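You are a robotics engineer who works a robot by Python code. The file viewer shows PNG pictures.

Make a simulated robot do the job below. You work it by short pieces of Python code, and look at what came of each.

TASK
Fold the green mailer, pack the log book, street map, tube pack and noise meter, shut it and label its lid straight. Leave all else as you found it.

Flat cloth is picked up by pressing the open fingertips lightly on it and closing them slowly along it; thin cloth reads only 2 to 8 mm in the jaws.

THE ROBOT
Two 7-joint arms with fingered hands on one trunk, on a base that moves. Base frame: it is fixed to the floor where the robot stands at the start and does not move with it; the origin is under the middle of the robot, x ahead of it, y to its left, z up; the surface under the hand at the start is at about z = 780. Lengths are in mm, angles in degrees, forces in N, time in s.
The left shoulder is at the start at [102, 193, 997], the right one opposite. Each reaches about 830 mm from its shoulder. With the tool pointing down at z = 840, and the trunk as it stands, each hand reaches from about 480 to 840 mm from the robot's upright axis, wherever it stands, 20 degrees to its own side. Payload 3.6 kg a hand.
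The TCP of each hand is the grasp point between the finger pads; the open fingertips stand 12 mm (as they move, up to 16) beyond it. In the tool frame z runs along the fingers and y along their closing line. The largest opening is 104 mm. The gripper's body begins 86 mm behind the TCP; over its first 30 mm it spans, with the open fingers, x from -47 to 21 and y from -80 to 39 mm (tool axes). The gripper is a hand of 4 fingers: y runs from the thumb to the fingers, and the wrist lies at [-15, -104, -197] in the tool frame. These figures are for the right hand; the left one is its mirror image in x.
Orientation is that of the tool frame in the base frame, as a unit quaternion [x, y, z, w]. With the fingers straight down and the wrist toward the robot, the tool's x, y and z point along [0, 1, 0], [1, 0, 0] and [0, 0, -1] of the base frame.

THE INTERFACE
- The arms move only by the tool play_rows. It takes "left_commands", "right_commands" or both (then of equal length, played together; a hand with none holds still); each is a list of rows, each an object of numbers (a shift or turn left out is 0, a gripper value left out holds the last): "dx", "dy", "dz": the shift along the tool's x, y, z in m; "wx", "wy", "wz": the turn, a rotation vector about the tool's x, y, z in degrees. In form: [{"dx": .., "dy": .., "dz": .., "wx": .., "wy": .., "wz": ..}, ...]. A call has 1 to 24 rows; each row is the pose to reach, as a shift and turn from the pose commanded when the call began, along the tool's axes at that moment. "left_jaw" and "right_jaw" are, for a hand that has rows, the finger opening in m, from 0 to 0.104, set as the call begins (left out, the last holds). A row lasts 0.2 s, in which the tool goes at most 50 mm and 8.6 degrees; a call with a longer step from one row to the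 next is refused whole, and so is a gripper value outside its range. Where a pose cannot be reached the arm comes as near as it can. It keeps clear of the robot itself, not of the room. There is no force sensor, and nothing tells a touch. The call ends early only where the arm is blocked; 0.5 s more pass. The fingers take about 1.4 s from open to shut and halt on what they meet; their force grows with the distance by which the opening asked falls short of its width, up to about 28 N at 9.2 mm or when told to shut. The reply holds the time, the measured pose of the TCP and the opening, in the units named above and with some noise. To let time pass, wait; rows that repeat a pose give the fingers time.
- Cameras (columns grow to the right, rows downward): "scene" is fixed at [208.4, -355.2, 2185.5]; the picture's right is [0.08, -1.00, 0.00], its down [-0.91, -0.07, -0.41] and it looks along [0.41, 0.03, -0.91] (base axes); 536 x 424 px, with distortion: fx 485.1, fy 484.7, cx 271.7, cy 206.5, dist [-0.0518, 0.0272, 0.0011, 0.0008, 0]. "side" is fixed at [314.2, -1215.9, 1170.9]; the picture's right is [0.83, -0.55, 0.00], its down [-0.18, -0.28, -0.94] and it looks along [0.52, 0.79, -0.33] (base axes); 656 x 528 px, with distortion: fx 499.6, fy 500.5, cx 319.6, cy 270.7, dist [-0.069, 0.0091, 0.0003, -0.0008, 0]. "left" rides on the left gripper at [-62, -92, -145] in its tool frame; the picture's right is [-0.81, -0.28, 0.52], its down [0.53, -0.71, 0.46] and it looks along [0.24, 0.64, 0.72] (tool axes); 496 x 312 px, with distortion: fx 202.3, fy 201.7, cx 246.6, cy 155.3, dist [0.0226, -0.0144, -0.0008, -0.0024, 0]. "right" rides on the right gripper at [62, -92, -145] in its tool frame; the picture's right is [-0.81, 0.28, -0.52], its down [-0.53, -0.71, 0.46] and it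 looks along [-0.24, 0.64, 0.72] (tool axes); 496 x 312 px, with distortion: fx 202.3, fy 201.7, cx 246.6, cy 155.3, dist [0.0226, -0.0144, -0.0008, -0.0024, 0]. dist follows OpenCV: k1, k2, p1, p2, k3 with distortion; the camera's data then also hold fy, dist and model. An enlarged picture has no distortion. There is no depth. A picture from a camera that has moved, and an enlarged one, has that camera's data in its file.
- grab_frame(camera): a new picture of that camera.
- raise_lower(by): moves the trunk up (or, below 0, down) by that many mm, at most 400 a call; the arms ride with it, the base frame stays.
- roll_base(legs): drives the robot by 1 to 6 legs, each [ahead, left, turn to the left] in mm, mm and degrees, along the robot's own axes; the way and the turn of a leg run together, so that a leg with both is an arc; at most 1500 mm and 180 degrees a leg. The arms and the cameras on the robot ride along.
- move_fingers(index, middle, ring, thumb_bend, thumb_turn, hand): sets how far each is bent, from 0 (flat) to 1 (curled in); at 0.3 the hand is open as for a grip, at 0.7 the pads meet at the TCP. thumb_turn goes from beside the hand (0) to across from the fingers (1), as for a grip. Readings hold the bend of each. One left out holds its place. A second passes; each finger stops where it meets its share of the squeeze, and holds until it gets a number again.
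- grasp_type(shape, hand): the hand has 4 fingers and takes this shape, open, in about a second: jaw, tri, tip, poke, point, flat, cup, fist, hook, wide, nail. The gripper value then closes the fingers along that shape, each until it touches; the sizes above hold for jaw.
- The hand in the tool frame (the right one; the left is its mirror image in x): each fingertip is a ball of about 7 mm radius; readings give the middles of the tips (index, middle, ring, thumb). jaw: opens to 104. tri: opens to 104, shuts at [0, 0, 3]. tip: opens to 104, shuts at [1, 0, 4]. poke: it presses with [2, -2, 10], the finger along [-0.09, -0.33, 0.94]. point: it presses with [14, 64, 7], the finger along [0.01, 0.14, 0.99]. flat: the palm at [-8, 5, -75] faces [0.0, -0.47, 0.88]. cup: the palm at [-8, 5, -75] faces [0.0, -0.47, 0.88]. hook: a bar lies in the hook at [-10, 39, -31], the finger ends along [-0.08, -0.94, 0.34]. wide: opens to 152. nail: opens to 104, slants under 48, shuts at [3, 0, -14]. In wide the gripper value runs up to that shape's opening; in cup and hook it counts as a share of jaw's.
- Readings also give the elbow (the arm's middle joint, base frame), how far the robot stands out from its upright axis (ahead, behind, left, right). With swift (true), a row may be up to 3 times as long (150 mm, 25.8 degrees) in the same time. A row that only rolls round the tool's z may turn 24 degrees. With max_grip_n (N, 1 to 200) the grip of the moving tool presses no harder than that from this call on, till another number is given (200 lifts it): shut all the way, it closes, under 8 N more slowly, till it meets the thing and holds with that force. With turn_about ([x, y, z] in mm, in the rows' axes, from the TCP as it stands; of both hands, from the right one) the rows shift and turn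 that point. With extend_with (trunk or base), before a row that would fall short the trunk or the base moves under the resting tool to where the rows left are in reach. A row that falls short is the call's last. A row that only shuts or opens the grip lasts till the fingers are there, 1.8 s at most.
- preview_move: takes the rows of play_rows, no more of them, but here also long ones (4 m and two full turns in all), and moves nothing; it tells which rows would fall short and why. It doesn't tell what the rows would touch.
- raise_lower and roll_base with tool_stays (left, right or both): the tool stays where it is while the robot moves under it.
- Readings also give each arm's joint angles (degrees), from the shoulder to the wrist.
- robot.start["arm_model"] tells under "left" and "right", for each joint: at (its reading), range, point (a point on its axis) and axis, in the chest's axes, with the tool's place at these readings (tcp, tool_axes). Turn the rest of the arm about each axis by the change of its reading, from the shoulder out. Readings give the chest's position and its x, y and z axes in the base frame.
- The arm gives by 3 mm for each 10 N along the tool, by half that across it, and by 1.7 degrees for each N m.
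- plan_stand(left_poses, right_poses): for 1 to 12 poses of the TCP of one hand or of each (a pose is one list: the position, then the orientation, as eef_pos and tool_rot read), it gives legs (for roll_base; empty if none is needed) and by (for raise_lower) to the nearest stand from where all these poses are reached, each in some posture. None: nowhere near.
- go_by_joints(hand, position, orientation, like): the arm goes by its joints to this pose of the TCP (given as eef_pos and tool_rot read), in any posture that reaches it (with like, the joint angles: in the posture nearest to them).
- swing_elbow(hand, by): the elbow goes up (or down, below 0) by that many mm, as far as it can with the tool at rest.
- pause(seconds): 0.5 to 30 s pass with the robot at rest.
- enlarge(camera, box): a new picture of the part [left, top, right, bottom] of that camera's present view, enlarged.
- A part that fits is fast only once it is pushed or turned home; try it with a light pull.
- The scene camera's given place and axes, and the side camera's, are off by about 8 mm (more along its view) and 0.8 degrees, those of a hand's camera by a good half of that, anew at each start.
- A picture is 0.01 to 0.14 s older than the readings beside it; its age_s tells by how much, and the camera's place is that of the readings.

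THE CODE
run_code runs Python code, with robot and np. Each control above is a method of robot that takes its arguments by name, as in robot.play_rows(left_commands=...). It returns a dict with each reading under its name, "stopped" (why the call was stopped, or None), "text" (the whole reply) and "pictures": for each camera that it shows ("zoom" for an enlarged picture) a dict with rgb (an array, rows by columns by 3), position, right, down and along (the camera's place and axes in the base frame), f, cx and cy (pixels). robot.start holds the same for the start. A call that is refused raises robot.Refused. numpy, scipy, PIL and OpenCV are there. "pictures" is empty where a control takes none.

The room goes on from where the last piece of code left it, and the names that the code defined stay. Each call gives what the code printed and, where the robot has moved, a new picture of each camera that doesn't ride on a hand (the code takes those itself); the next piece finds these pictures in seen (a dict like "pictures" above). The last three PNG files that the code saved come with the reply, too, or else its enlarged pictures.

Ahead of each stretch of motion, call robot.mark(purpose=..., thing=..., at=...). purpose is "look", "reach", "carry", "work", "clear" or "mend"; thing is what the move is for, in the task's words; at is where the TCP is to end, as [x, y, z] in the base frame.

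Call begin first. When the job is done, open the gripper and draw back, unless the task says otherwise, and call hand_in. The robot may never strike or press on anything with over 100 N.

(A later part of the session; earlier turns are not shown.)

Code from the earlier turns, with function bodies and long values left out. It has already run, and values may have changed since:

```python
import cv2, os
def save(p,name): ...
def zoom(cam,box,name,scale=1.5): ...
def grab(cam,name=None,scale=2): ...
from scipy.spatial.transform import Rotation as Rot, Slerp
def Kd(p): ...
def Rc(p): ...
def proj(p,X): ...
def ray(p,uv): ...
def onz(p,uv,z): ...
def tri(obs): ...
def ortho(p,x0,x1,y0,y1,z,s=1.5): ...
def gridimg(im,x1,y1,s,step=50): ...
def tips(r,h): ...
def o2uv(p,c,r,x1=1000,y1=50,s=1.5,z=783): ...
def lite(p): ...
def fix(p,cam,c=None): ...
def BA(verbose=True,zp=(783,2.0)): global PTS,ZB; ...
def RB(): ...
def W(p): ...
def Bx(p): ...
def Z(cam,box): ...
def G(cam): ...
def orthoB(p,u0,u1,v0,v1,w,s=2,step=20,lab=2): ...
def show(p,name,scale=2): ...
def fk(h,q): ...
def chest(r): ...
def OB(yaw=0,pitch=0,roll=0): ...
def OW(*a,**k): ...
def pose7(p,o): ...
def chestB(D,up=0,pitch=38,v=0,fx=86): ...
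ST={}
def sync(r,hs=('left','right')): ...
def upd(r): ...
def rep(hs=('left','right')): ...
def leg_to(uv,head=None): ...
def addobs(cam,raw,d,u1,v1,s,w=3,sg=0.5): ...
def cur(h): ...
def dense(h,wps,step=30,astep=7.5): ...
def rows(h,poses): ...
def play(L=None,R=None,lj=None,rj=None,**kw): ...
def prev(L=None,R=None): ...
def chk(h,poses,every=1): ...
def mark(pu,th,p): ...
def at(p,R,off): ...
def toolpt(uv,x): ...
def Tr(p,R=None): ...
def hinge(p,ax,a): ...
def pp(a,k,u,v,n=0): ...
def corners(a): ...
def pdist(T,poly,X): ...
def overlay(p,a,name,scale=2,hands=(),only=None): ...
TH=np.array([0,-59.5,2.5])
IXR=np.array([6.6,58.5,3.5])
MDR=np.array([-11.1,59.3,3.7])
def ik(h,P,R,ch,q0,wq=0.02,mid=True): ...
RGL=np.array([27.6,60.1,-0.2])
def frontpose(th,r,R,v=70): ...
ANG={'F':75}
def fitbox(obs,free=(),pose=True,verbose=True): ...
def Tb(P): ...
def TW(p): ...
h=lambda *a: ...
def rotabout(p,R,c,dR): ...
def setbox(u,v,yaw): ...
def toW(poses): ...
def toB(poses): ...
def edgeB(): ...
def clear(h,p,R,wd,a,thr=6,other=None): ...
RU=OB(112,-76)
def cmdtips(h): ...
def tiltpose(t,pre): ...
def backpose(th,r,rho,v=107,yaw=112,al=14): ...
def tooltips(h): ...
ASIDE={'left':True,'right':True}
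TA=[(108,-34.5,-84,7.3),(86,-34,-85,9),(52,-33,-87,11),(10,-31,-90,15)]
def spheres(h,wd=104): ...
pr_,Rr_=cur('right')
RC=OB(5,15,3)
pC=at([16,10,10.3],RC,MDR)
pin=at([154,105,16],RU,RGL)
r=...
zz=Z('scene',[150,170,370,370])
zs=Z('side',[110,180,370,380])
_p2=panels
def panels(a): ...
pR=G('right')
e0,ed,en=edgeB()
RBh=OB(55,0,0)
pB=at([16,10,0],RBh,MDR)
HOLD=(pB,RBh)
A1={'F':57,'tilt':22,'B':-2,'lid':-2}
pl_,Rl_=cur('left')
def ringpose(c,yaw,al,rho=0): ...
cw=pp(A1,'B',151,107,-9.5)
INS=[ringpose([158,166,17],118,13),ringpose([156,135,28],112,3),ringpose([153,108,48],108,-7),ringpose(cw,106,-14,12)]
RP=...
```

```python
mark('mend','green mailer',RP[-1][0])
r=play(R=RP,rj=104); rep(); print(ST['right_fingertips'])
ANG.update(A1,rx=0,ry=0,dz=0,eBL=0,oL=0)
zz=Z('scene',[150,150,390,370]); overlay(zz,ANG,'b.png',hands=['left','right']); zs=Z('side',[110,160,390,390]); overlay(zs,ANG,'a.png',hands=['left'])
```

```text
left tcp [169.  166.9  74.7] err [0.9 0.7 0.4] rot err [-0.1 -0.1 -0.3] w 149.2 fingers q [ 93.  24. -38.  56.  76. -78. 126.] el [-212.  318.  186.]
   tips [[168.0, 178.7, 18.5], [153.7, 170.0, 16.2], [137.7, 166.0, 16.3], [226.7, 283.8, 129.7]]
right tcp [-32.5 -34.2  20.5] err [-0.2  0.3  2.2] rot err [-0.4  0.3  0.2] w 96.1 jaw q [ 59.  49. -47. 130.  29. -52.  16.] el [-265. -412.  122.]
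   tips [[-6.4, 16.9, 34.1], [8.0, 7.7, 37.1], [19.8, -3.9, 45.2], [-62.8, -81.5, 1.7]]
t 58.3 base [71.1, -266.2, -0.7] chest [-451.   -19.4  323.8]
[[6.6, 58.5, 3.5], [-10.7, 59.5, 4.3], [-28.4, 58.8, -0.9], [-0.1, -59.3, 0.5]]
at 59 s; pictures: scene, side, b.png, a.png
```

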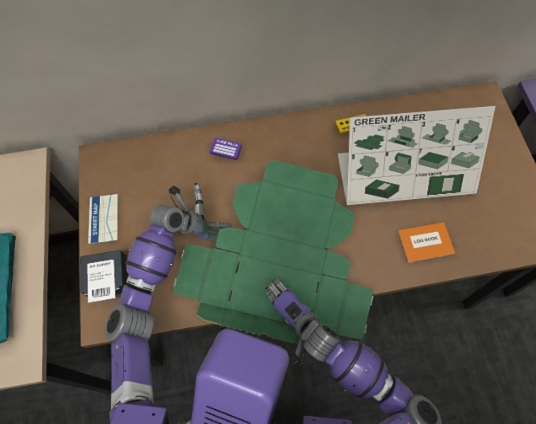

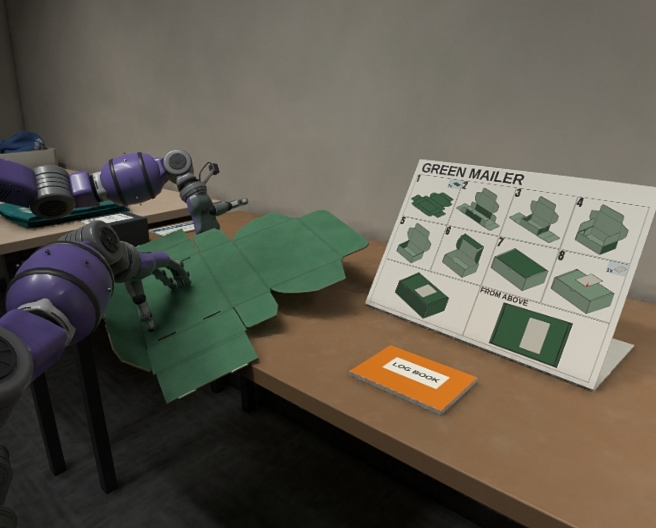

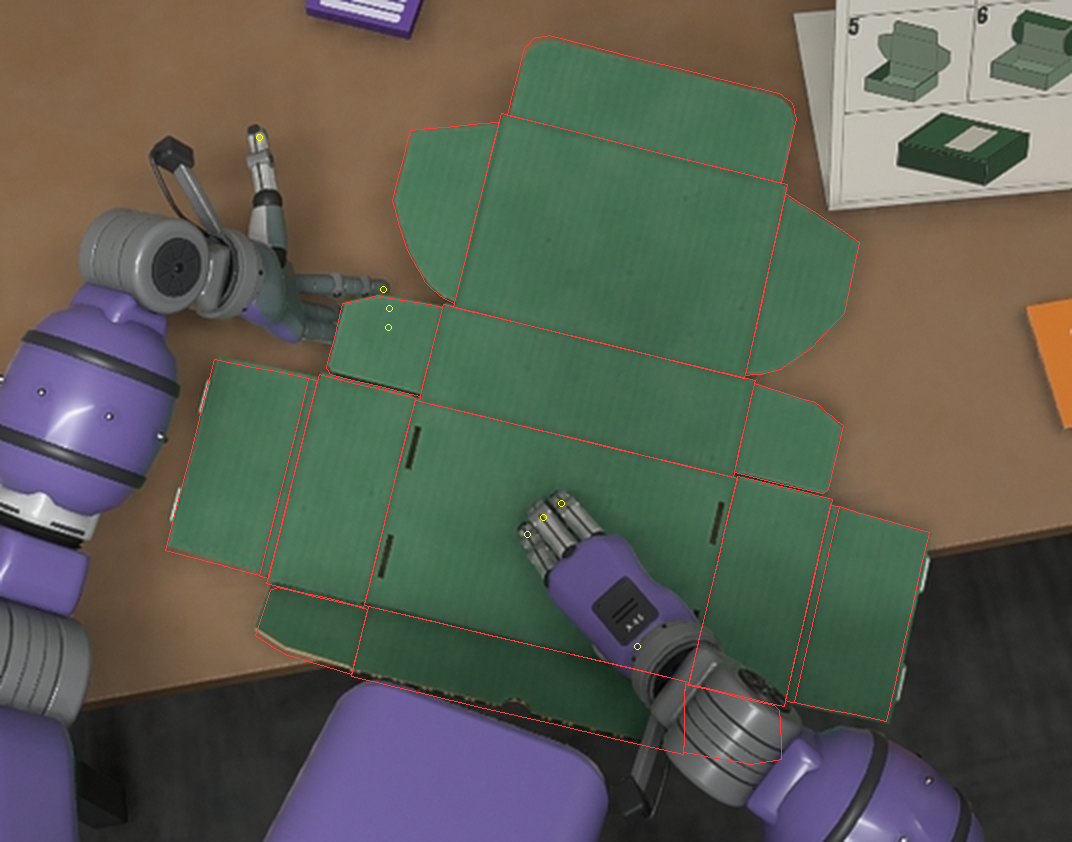

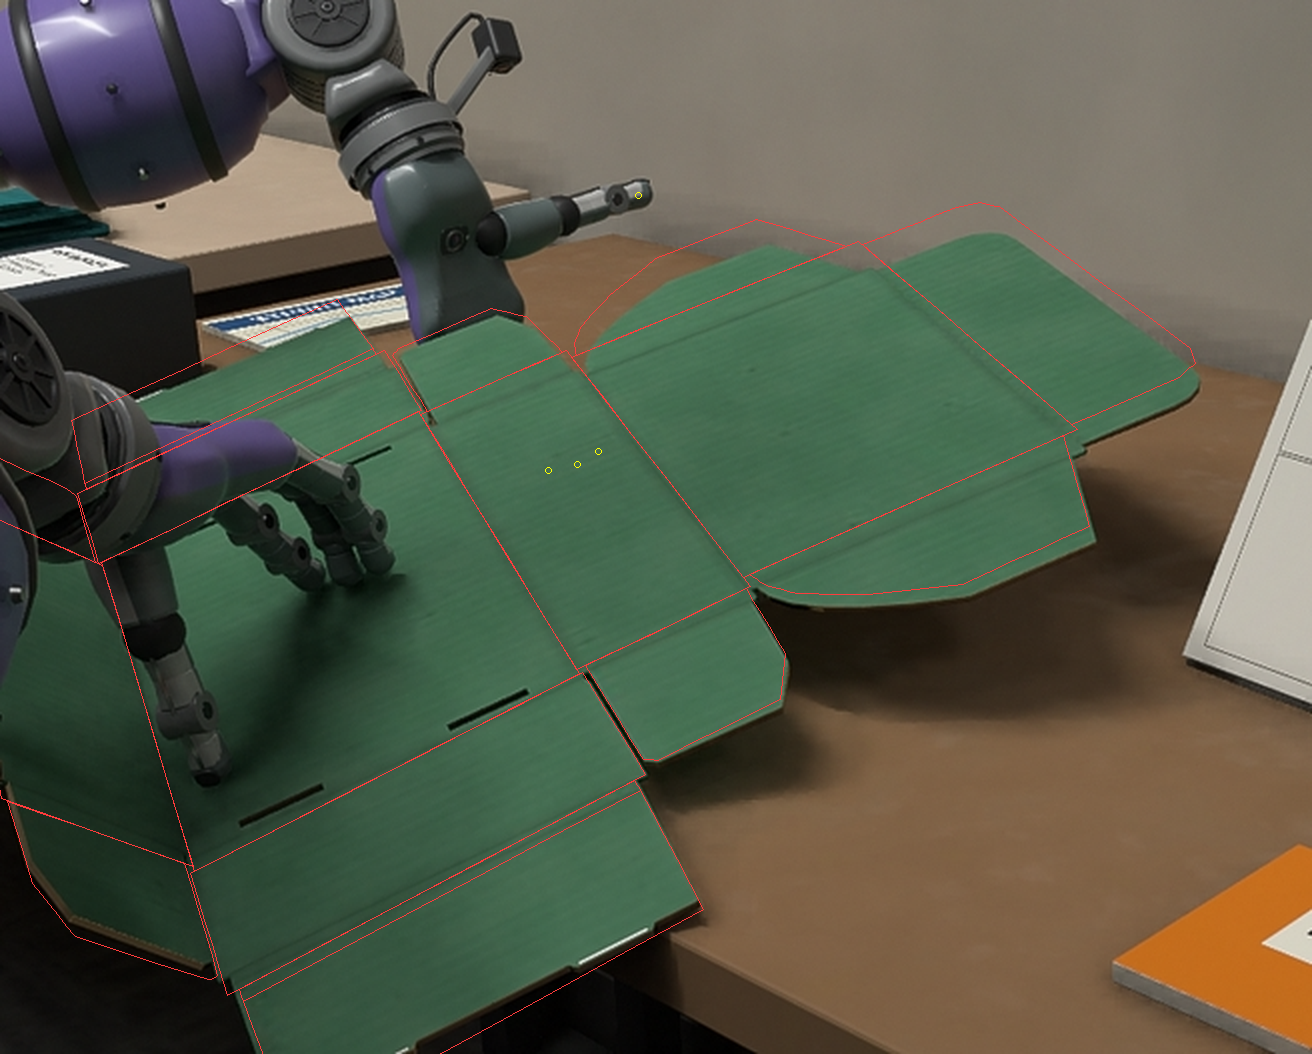

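```python
ANG.update(tilt=20)
def pen(h,p,R,wd,a,keys,side=-1):
    """how deep the hand reaches through each panel, seen from its outer side"""
    s,nm=spheres(h,wd); X=p+R.apply(s[:,:3]); P=panels(a); out={}
    for k in keys:
        T,poly=P[k]; Y=(np.linalg.inv(T)@np.c_[X,np.ones(len(X))].T).T; c=np.array(poly,np.float32)
        d=np.array([max(0,-cv2.pointPolygonTest(c,(float(y[0]),float(y[1])),True)) for y in Y]); ok=(d<s[:,3])&(np.abs(Y[:,2])<45)
        out[k]=round(float(np.max(-side*Y[ok,2]+np.sqrt(s[ok,3]**2-d[ok]**2)+1.5)),0) if ok.any() else -99
    return out
BS=[(20,-2,8,106,-14),(15,10,10,105,-14),(10,22,13,104,-14),(5,34,17,103,-14),(0,46,22,102,-14),(0,58,27,100,-14),(0,70,32,98,-14),(0,82,37,97,-13),(0,94,41,96,-12),(0,106,44,96,-10),(0,118,46,96,-8),(0,128,47,96,-6),(0,136,48,96,-5),(0,142,48,96,-4)]
BP=[]
for t,th,rho,yw,al in BS:
    a={'F':57,'tilt':t,'B':th}; p,R=ringpose(pp(a,'B',149,115,-9.3),yw,al,rho); BP.append((p,R))
    print(t,th,p,pen('left',p,R,104,a,['B','lid','eBL','dL']),clear('left',p,R,104,{'F':57,'tilt':t,'B':180},8,other=('right',)+HOLD+(104,)),'|',clear('right',*HOLD,104,{'B':th},8) if th>90 else '')
chk('left',BP,2)
```

```text
20 -2 [152.7 132.  133.9] {'B': 1.0, 'lid': -2.0, 'eBL': 14.0, 'dL': -1.0}  | 
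15 10 [153.3 132.3 128.5] {'B': 1.0, 'lid': -2.0, 'eBL': 20.0, 'dL': -3.0}  | 
10 22 [150.6 132.8 122.7] {'B': 1.0, 'lid': -2.0, 'eBL': 24.0, 'dL': -4.0}  | 
5 34 [144.3 133.7 116.2] {'B': 1.0, 'lid': -2.0, 'eBL': 28.0, 'dL': -5.0}  | 
0 46 [134.7 134.8 108.7] {'B': 1.0, 'lid': -2.0, 'eBL': 31.0, 'dL': -6.0}  | 
0 58 [119.5 133.9 119.3] {'B': 0.0, 'lid': -2.0, 'eBL': 28.0, 'dL': -8.0}  | 
0 70 [102.2 133.  127.2] {'B': 0.0, 'lid': -2.0, 'eBL': 13.0, 'dL': -10.0}  | 
0 82 [ 83.3 131.6 132. ] {'B': 0.0, 'lid': -2.0, 'eBL': 12.0, 'dL': -11.0}  | 
0 94 [ 64.5 130.1 133.7] {'B': 0.0, 'lid': -2.0, 'eBL': 10.0, 'dL': -13.0}  | base/md0:-1 table/md0:3
0 106 [ 46.5 128.1 132.5] {'B': 1.0, 'lid': -2.0, 'eBL': 10.0, 'dL': -15.0}  | base/md0:-1 table/md0:3
0 118 [ 30.  126.  128.4] {'B': 1.0, 'lid': -2.0, 'eBL': 8.0, 'dL': -7.0}  | base/md0:-1 lid/wrist:-4 tuck/wrist:-11 dR/wrist:-0 table/md0:3
0 128 [ 17.8 123.9 123. ] {'B': 1.0, 'lid': -2.0, 'eBL': 7.0, 'dL': -6.0}  | base/md0:-1 B/rg2:-3 lid/flange:-35 tuck/wrist:-34 dR/flange:-23 table/md0:3
0 136 [  8.6 122.9 117.1] {'B': 1.0, 'lid': -2.0, 'eBL': 6.0, 'dL': -6.0}  | base/md0:-1 B/rg1:-9 lid/palm:-16 tuck/flange:-8 dR/flange:-10 table/md0:3
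0 142 [  3.1 121.9 112.3] {'B': 1.0, 'lid': -2.0, 'eBL': 6.0, 'dL': -6.0}  | base/md0:-1 B/rg1:-8 lid/th2:-9 tuck/cam:-16 table/md0:3
0 [153. 132. 134.] e 0.0 [ 88.  19. -23.  47.  97. -80.  94.] el [-215.  298.  163.] wr [ 72. 336. 177.]
2 [151. 133. 123.] e 0.0 [ 88.  18. -24.  43.  99. -79.  85.] el [-213.  295.  164.] wr [ 73. 339. 160.]
4 [135. 135. 109.] e 0.0 [ 84.  20. -23.  46. 102. -77.  74.] el [-227.  300.  147.] wr [ 59. 344. 136.]
6 [102. 133. 127.] e 0.0 [ 79.  24. -23.  60. 105. -76.  70.] el [-252.  319.  129.] wr [ 36. 345. 149.]
8 [ 65. 130. 134.] e 0.0 [ 71.  29. -21.  75. 105. -71.  68.] el [-290.  340.  109.] wr [ -4. 342. 155.]
10 [ 30. 126. 128.] e 0.0 [ 62.  34. -20.  89. 103. -64.  70.] el [-332.  358.   94.] wr [-50. 333. 155.]
12 [  9. 123. 117.] e 0.0 [ 56.  37. -19.  97. 100. -59.  71.] el [-360.  367.   88.] wr [-80. 326. 148.]
13 [  3. 122. 112.] e 0.0 [ 54.  37. -19.  99.  99. -57.  72.] el [-368.  370.   87.] wr [-88. 323. 146.]
at 59 s; pictures: none, as the robot has not moved
```

```python
BS=[(20,-2,2,108,-12),(15,10,0,108,-12),(10,22,-1,108,-12),(5,34,0,107,-12),(0,46,4,105,-12),(0,58,12,102,-12),(0,70,21,100,-12),(0,82,29,98,-12),(0,94,36,97,-11),(0,106,41,96,-9),(0,118,45,96,-7),(0,128,47,96,-6),(0,136,48,96,-5),(0,142,48,96,-4)]
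BP=[]
for t,th,rho,yw,al in BS:
    a={'F':57,'tilt':t,'B':th}; p,R=ringpose(pp(a,'B',149,115,-9.3),yw,al,rho); BP.append((p,R))
    if th<100: print(t,th,p,pen('left',p,R,104,a,['B','lid','eBL','dL']))
INS=dense('left',[ringpose([150,148,22],115,7)+(20,),ringpose([143,122,42],110,-4)+(20,),(BP[0][0]+[1,1,-6],BP[0][1],18)])
chk('left',INS+BP[:8],3)
mark('reach','green mailer back wall',BP[0][0])
r=play(L=INS)
if not r['stopped']:
    mark('work','green mailer back wall',BP[8][0])
    RP=[tiltpose(t,pre) for t,pre in[(21,2.5),(18,3.5),(15.5,4.5),(13,5),(10,5.5),(7.5,6),(5,6.5),(2.5,7),(0,7.5)]]
    L=dense('left',[BP[0]]); 
    for i in range(4):
        sl=Slerp([0,1],Rot.concatenate([BP[i][1],BP[i+1][1]])); L+=[((BP[i][0]+BP[i+1][0])/2,sl(.5)),BP[i+1]]
    L=L[-9:]+BP[5:9]
    r=play(L=L,R=RP); rep(); print(ST['right_fingertips'],ST['left_fingertips'])
ANG.update(tilt=0,B=94,lid=0)
zz=Z('scene',[150,150,390,370]); overlay(zz,ANG,'b.png',hands=['left','right']); zs=Z('side',[90,120,390,390]); overlay(zs,ANG,'a.png',hands=['left']); pR=G('right'); overlay(pR,ANG,'c.png')
```

```text
20 -2 [158.8 130.8 132.5] {'B': 1.0, 'lid': -2.0, 'eBL': 22.0, 'dL': -3.0}
15 10 [163.3 131.5 125.9] {'B': 1.0, 'lid': -2.0, 'eBL': 29.0, 'dL': -6.0}
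10 22 [164.4 132.5 119. ] {'B': 0.0, 'lid': -2.0, 'eBL': 36.0, 'dL': -8.0}
5 34 [161.6 133.3 112.3] {'B': 1.0, 'lid': -2.0, 'eBL': 40.0, 'dL': -10.0}
0 46 [153.6 134.  105.9] {'B': 1.0, 'lid': -2.0, 'eBL': 39.0, 'dL': -10.0}
0 58 [135.7 132.8 118.8] {'B': 1.0, 'lid': -2.0, 'eBL': 20.0, 'dL': -12.0}
0 70 [114.  131.9 128.2] {'B': 1.0, 'lid': -2.0, 'eBL': 17.0, 'dL': -12.0}
0 82 [ 91.8 131.  133.6] {'B': 1.0, 'lid': -2.0, 'eBL': 12.0, 'dL': -13.0}
0 94 [ 69.7 129.6 135.2] {'B': 1.0, 'lid': -2.0, 'eBL': 11.0, 'dL': -14.0}
0 [173. 160.  78.] e 0.0 [ 93.  22. -38.  52.  80. -77. 121.] el [-208.  311.  187.] wr [ 79. 308. 217.]
3 [168. 135. 102.] e 0.0 [ 93.  20. -33.  45.  92. -78. 106.] el [-205.  300.  183.] wr [ 84. 322. 192.]
6 [159. 131. 132.] e 0.0 [ 91.  21. -30.  48.  99. -78. 102.] el [-212.  306.  175.] wr [ 76. 330. 191.]
9 [162. 133. 112.] e 0.0 [ 93.  19. -33.  39. 101. -79.  98.] el [-202.  297.  185.] wr [ 84. 334. 174.]
12 [114. 132. 128.] e 0.0 [ 83.  26. -29.  59. 106. -75.  83.] el [-245.  328.  146.] wr [ 43. 341. 167.]
13 [ 92. 131. 134.] e 0.0 [ 78.  29. -28.  67. 107. -72.  78.] el [-265.  339.  133.] wr [ 23. 341. 165.]
Traceback (most recent call last):
  File "code44", line 18, in <module>
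    r=play(L=L,R=RP); rep(); print(ST['right_fingertips'],ST['left_fingertips'])
  File "code15", line 36, in play
    r=upd(robot.play_rows(**a,**kw))
          ~~~~~~~~~~~~~~~^^^^^^^^^^
Refused: row 11 steps farther than a row can; nothing moved
at 62 s; pictures: scene, side
```

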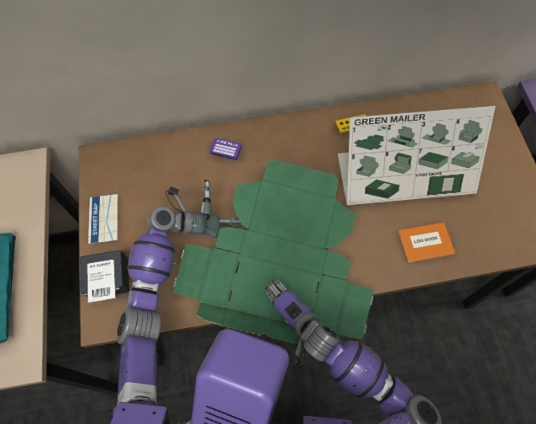

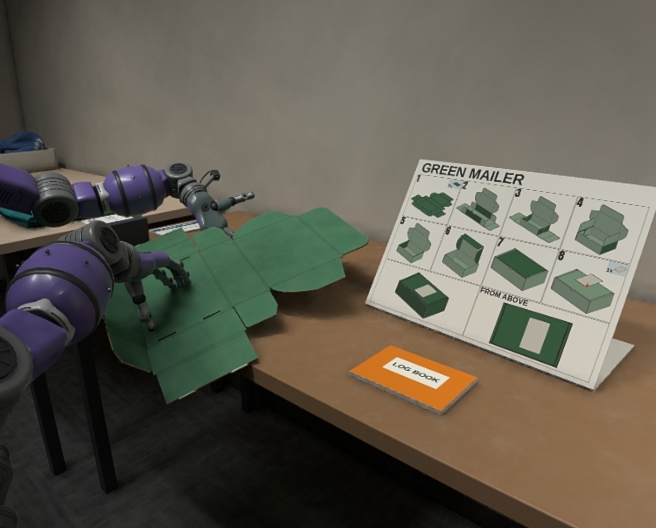

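```python
rep(['left'])
sh=Bx(chest(ST)[0]+chest(ST)[1]@np.array([20,192.6,0])); print(sh)
for t,th in[(20,-2),(10,22),(0,46),(0,70),(0,94),(0,118),(0,140)]:
    a={'F':57,'tilt':t,'B':th}; c=pp(a,'B',156,113,-9.3); best=[]
    for rho in range(0,66,8):
        for yw in(92,97,102,107):
            for al in(-22,-15,-8):
                p,R=ringpose(c,yw,al,rho); wr=p+R.apply([15,-104,-197])
                if np.linalg.norm(wr-sh)>585 or wr[2]<125 or rho>t+th+12: continue
                pe=pen('left',p,R,104,a,['eBL','dL']); best.append((max(pe.values()),rho,yw,al,wr.round().tolist()))
    print(t,th,sorted(best)[:4])
```

```text
left tcp [159.7 132.5 127. ] err [-0.1  0.7  0.5] rot err [ 0.1 -0.   0. ] w 149.2 fingers q [ 90.  19. -25.  46.  94. -80. 102.] el [-212.  298.  172.]
   tips [[171.0, 120.0, 72.0], [155.6, 113.4, 69.7], [139.3, 112.3, 67.3], [233.8, 251.3, 147.3]]
t 61.3 base [71.1, -266.2, -0.7] chest [-451.2  -19.5  323.8]
[-460.6  173.6  312.9]
20 -2 [(1.0, 16, 107, -22, [67.0, 345.0, 134.0]), (6.0, 24, 102, -15, [69.0, 339.0, 158.0]), (7.0, 24, 107, -15, [50.0, 335.0, 150.0]), (9.0, 16, 102, -15, [81.0, 339.0, 168.0])]
10 22 [(13.0, 40, 97, -15, [66.0, 342.0, 136.0]), (16.0, 32, 102, -15, [59.0, 340.0, 136.0]), (18.0, 32, 107, -15, [43.0, 336.0, 126.0]), (19.0, 24, 102, -15, [70.0, 340.0, 148.0])]
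0 46 [(8.0, 32, 92, -8, [72.0, 331.0, 168.0]), (8.0, 48, 92, -15, [62.0, 346.0, 126.0]), (10.0, 40, 92, -8, [56.0, 331.0, 157.0]), (13.0, 24, 97, -8, [71.0, 331.0, 168.0])]
0 70 [(0.0, 48, 92, -22, [59.0, 357.0, 126.0]), (1.0, 16, 92, -8, [82.0, 331.0, 202.0]), (1.0, 24, 92, -15, [74.0, 346.0, 171.0]), (1.0, 24, 92, -8, [64.0, 331.0, 196.0])]
0 94 [(0.0, 40, 92, -22, [36.0, 357.0, 142.0]), (0.0, 48, 92, -22, [27.0, 357.0, 135.0]), (0.0, 56, 92, -22, [20.0, 357.0, 126.0]), (1.0, 0, 92, -8, [88.0, 331.0, 214.0])]
0 118 [(1.0, 0, 92, -8, [56.0, 331.0, 209.0]), (1.0, 8, 92, -8, [37.0, 331.0, 209.0]), (1.0, 16, 92, -8, [19.0, 331.0, 205.0]), (1.0, 24, 92, -8, [1.0, 331.0, 200.0])]
0 140 [(1.0, 0, 92, -8, [31.0, 331.0, 193.0]), (1.0, 8, 92, -8, [12.0, 331.0, 193.0]), (1.0, 16, 92, -8, [-6.0, 331.0, 190.0]), (1.0, 24, 92, -8, [-24.0, 331.0, 184.0])]
at 62 s; pictures: none, as the robot has not moved
```

```python
def smooth(h,poses,step=30,astep=8): return dense(h,[(p,R,step) for p,R in poses],astep=astep)
def bp(t,th,rho,yw,al,u=154,v=113): return ringpose(pp({'tilt':t,'B':th},'B',u,v,-9.3),yw,al,rho)
pre=dense('left',[bp(20,-3,15,103,-14)])
T_=[(20,-2,17,102,-14),(17.5,4,20,101,-14),(15,10,24,100,-13),(12.5,16,27,98,-12),(10,22,29,97,-11),(7.5,28,31,96,-10),(5,34,32,95,-10),(2.5,40,33,94,-9),(0,46,34,93,-9)]+[(0,th,35,93,-9) for th in(56,66,76,86,95)]
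L=pre+[bp(*x) for x in T_]
RP=[cur('right')]*len(pre)+[tiltpose(t,pr__) for t,pr__ in[(21.5,2.5),(18.5,3.5),(15.5,4.5),(13,5),(10,5.5),(7.5,6),(5,6.5),(2.5,7),(0,7.5)]]
prev(L=L,R=RP)
mark('work','green mailer back wall',L[-1][0])
r=play(L=L,R=RP); rep(); print(ST['right_fingertips'],ST['left_fingertips'])
ANG.update(tilt=0,B=95,lid=0)
zz=Z('scene',[150,150,390,370]); overlay(zz,ANG,'b.png',hands=['left','right']); zs=Z('side',[90,120,390,390]); overlay(zs,ANG,'a.png',hands=['left']); pR=G('right'); overlay(pR,ANG,'c.png')
```

```text
every row is in reach
left fingertips at the last pose, as now bent (base frame): [[707.0, -217.0, 878.0], [693.0, -217.0, 868.0], [682.0, -212.0, 857.0], [756.0, -117.0, 998.0]]
right fingertips at the last pose, as now bent (base frame): [[588.0, -293.0, 783.0], [601.0, -304.0, 783.0], [614.0, -315.0, 786.0], [513.0, -380.0, 785.0]]
left tcp [ 70.3 123.8 140.7] err [ 0.4  0.1 -0.7] rot err [ 0.1 -0.7  0.2] w 148.7 fingers q [ 74.  28. -20.  76.  98. -76.  77.] el [-276.  335.  118.]
   tips [[107.4, 112.4, 98.4], [95.5, 111.5, 87.8], [87.3, 114.4, 74.2], [140.6, 218.3, 219.0]]
right tcp [-26.2 -29.6  13.3] err [0.9 2.6 7.1] rot err [ 1.1 -1.   0.2] w 98.7 jaw q [ 73.  42. -50. 118.  52. -70.  12.] el [-211. -374.  135.]
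   tips [[1.7, 22.3, 11.2], [17.6, 14.4, 11.9], [30.6, 2.5, 15.7], [-60.3, -79.7, 10.9]]
t 67.3 base [71.1, -266.2, -0.7] chest [-451.4  -19.6  323.6]
[[6.6, 58.5, 3.5], [-10.9, 61.1, 3.0], [-28.4, 58.8, -0.9], [-0.6, -60.6, 0.9]] [[-4.9, 57.2, 3.0], [11.0, 58.8, 2.8], [25.4, 64.4, -1.8], [-107.8, -35.8, -84.3]]
at 67 s; pictures: scene, side, b.png, a.png, c.png
```

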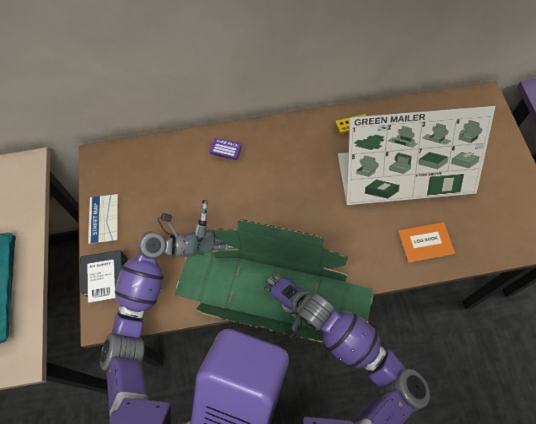

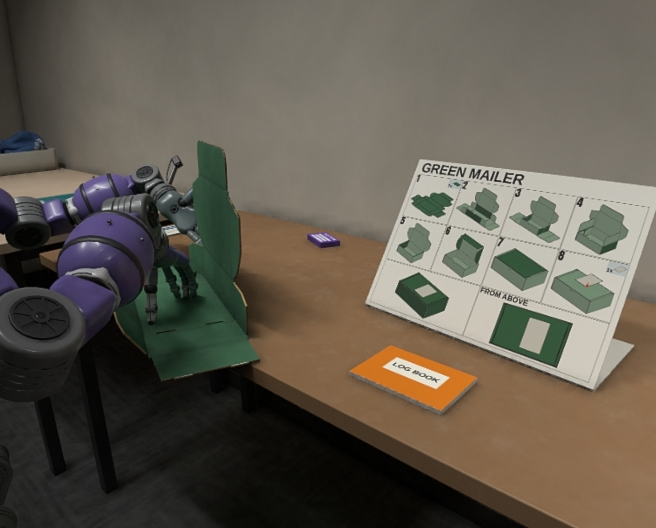

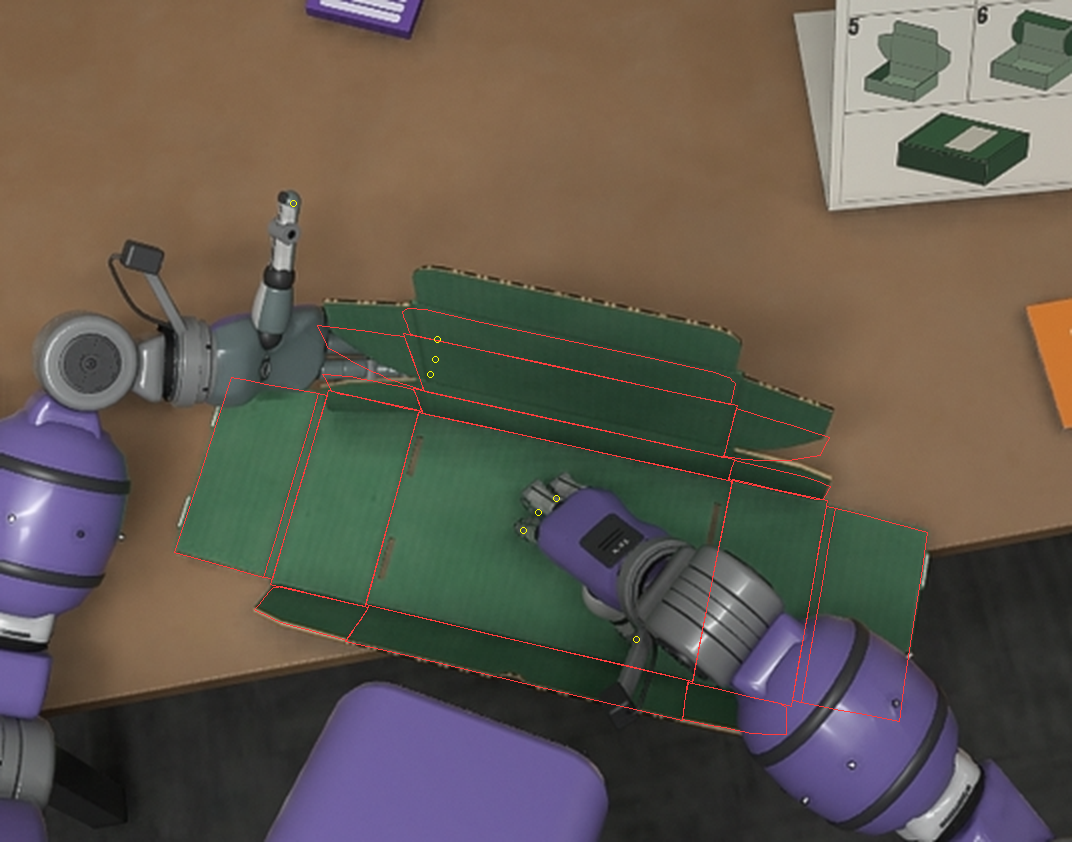

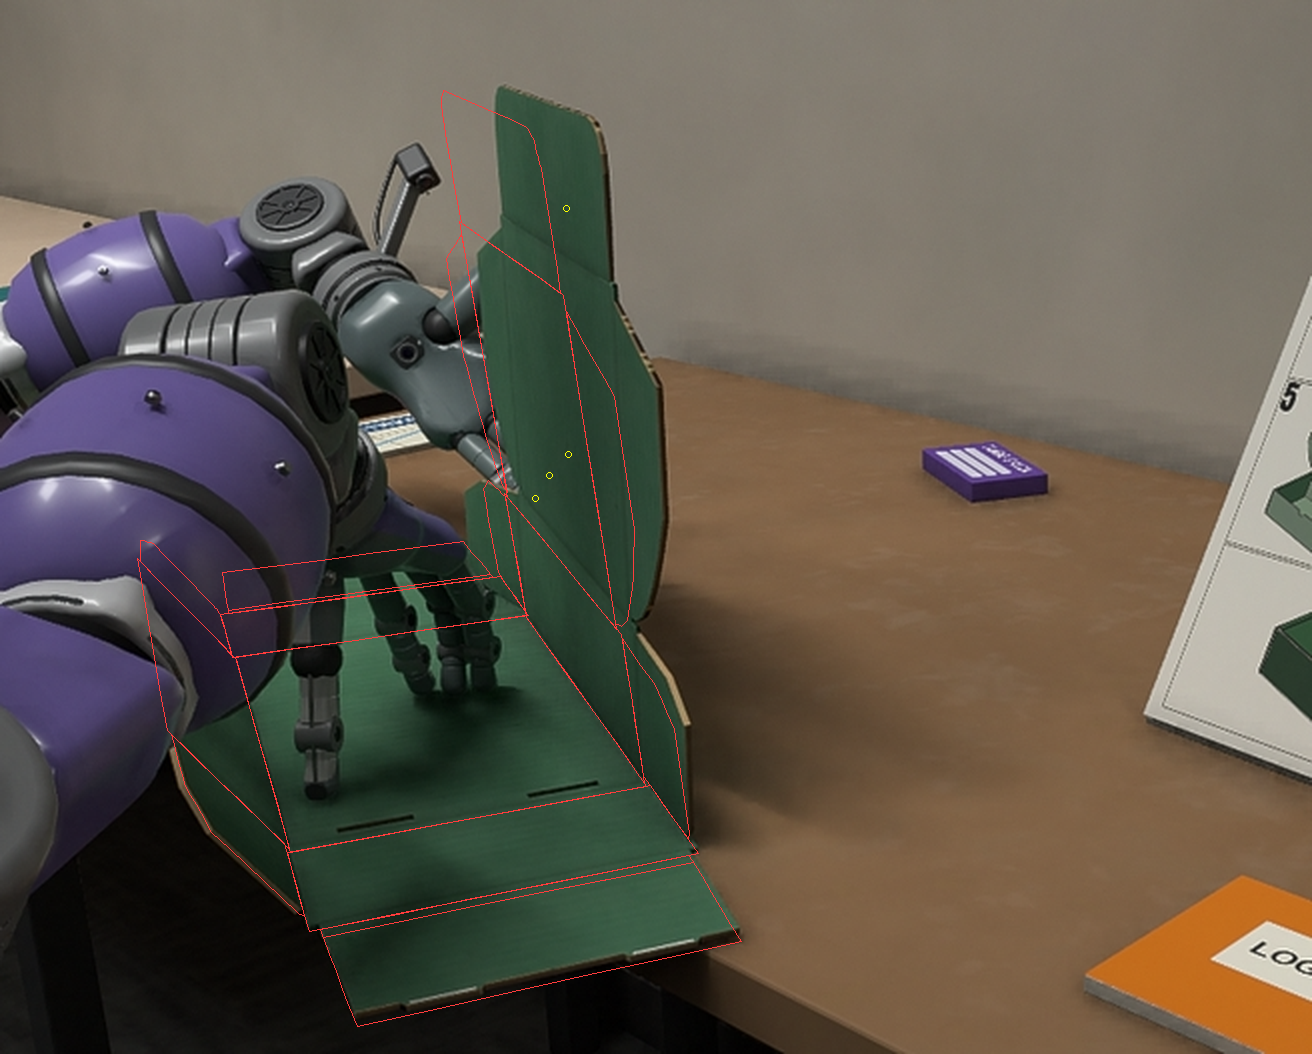

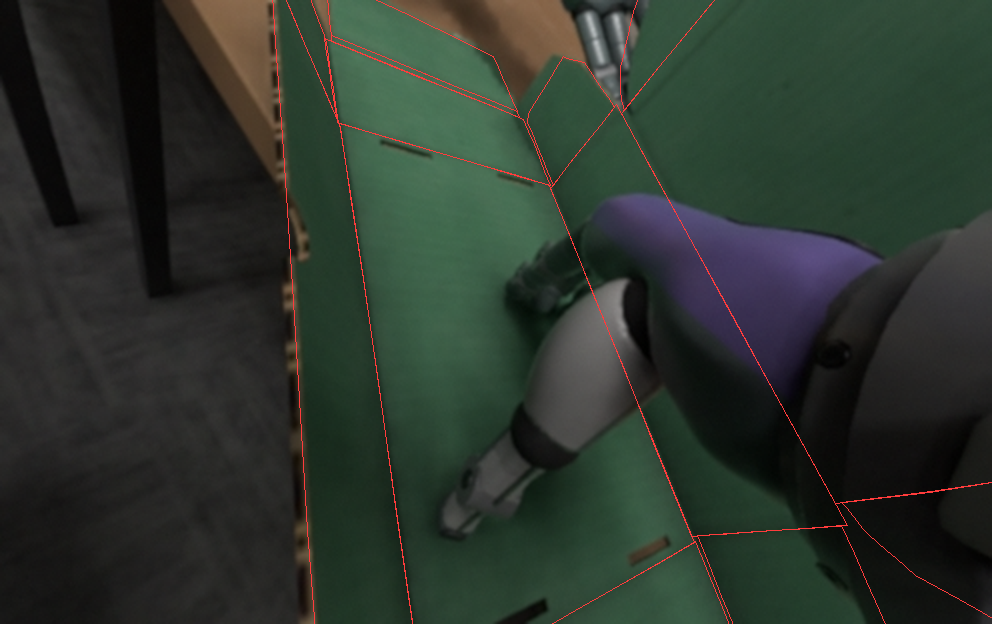

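```python
pr_,Rr_=cur('right'); cm=pr_+Rr_.apply(MDR); print(cm)
R1=OB(52,-5,0); 
mark('work','green mailer base',at(cm,R1,MDR))
r=play(R=[(at(cm+[0,0,.5],R1,MDR),R1)])
r=upd(robot.move_fingers(hand='right',thumb_turn=0.35,thumb_bend=0.85)); rep(); print(ST['right_fingertips'],ST['right_bend'])
zs=Z('side',[110,230,230,350]); overlay(zs,ANG,'a.png',hands=['right'],only=['F']); print(tooltips('right'))
```

```text
[16.  10.   2.5]
left tcp [ 70.3 123.8 141. ] err [ 0.5  0.2 -0.4] rot err [-0.  -0.7  0.2] w 148.7 fingers q [ 74.  27. -20.  76.  98. -76.  77.] el [-275.  336.  117.]
   tips [[110.6, 112.5, 99.4], [95.6, 111.3, 88.1], [87.2, 113.3, 74.2], [140.8, 218.4, 219.0]]
right tcp [-28.8 -26.   17.9] err [0.1 3.4 6. ] rot err [ 1.2 -1.   0. ] w 36.4 fingers q [ 77.  39. -51. 118.  51. -77.  17.] el [-195. -356.  138.]
   tips [[1.8, 23.9, 10.9], [17.3, 15.6, 10.9], [29.8, 2.8, 15.3], [-43.0, 8.1, 30.9]]
t 69.4 base [71.1, -266.2, -0.7] chest [-451.2  -19.4  323.6]
[[6.6, 58.5, 3.5], [-10.7, 61.5, 3.3], [-28.4, 58.8, -0.9], [32.2, 17.3, -14.1]] [0.3, 0.29, 0.3, 0.95, 0.51]
[[  5.8  59.1   3.7]
 [-10.4  61.6   3.5]
 [-28.1  61.1   0.5]
 [ 33.8  17.8 -13.8]]
at 69 s; pictures: scene, side, a.png
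```

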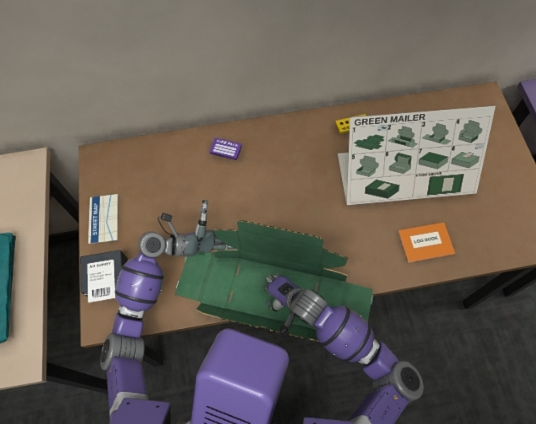

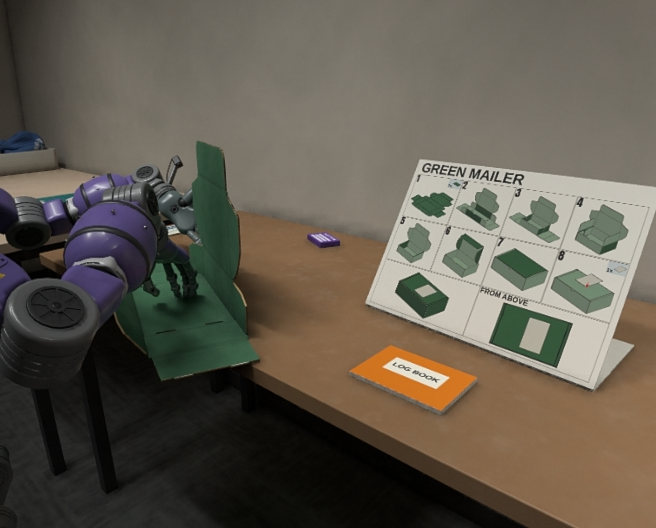

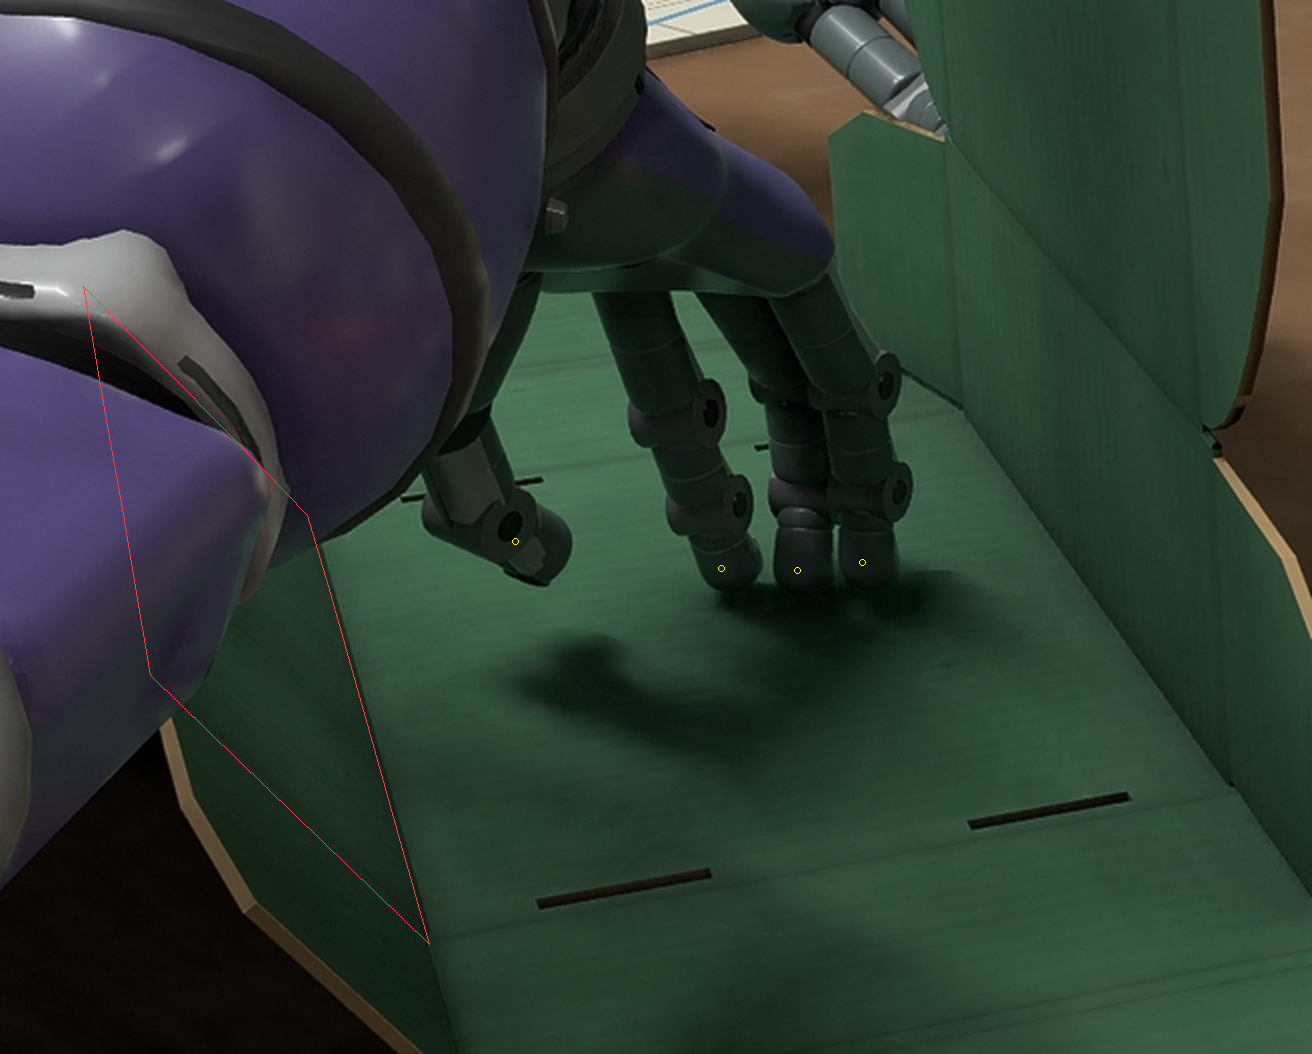

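```python
TA[:]=[(33,17,-14,7.3),(33,-4,-22,9),(22,-20,-52,11),(5,-31,-88,15)]
ASIDE['right']=True
RC=OB(5,17,3); c0=cm+[0,0,.5]; c1=np.array([14,11,2.5])
pr_,Rr_=cur('right'); sl=Slerp([0,1],Rot.concatenate([Rr_,RC])); RP=[(at(c0+(c1-c0)*t,sl(t),MDR),sl(t)) for t in np.linspace(0,1,9)[1:]]
print(clear('right',RP[-1][0]+[0,0,8],RC,104,{'F':57,'B':140},10))
L=[cur('left')]*5+[bp(0,th,rho,93,-9) for th,rho in[(101,36),(107,37),(113,38),(120,39),(127,40),(133,41),(139,42),(144,43)]]
prev(L=L,R=RP)
mark('work','green mailer back wall',L[-1][0])
r=play(L=L,R=RP); rep(); print(ST['right_fingertips'],ST['left_fingertips'])
ANG.update(tilt=0,B=138,lid=0)
zz=Z('scene',[150,190,390,400]); overlay(zz,ANG,'b.png',hands=['left','right']); zs=Z('side',[50,140,350,410]); overlay(zs,ANG,'a.png',hands=['left']); pR=G('right'); overlay(pR,ANG,'c.png')
```

```text
base/md0:0 F/th2:5 B/md1:10 lid/md2:2 table/md0:3
every row is in reach
left fingertips at the last pose, as now bent (base frame): [[647.0, -208.0, 858.0], [635.0, -207.0, 845.0], [628.0, -204.0, 830.0], [678.0, -105.0, 981.0]]
right fingertips at the last pose, as now bent (base frame): [[599.0, -285.0, 783.0], [601.0, -302.0, 783.0], [598.0, -319.0, 785.0], [556.0, -255.0, 789.0]]
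left tcp [  3.9 124.2 117.2] err [0.8 0.5 2. ] rot err [-0.2 -1.1  0. ] w 148.6 fingers q [ 58.  32. -14.  93.  99. -70.  72.] el [-343.  350.   79.]
   tips [[49.8, 112.7, 82.0], [36.6, 111.5, 68.6], [27.6, 112.8, 57.8], [62.3, 218.8, 204.6]]
right tcp [-44.3  19.1  -7.3] err [0.4 2.3 3.4] rot err [ 0.1 -1.5  0.2] w 52.7 fingers q [ 57.  23. -60. 126. -16. -91.  64.] el [-263. -286.   48.]
   tips [[11.4, 30.7, 9.7], [17.8, 12.8, 9.1], [14.1, -4.1, 10.8], [-36.7, 71.5, 32.5]]
t 72.5 base [71.1, -266.2, -0.7] chest [-451.3  -19.4  323.7]
[[6.4, 59.0, 2.1], [-12.1, 63.3, 3.2], [-28.4, 58.8, -0.9], [53.2, 24.3, -31.1]] [[-7.8, 58.4, 2.7], [11.0, 58.8, 2.8], [24.9, 60.0, 0.6], [-107.8, -35.8, -84.3]]
at 72 s; pictures: scene, side, b.png, a.png, c.png
```

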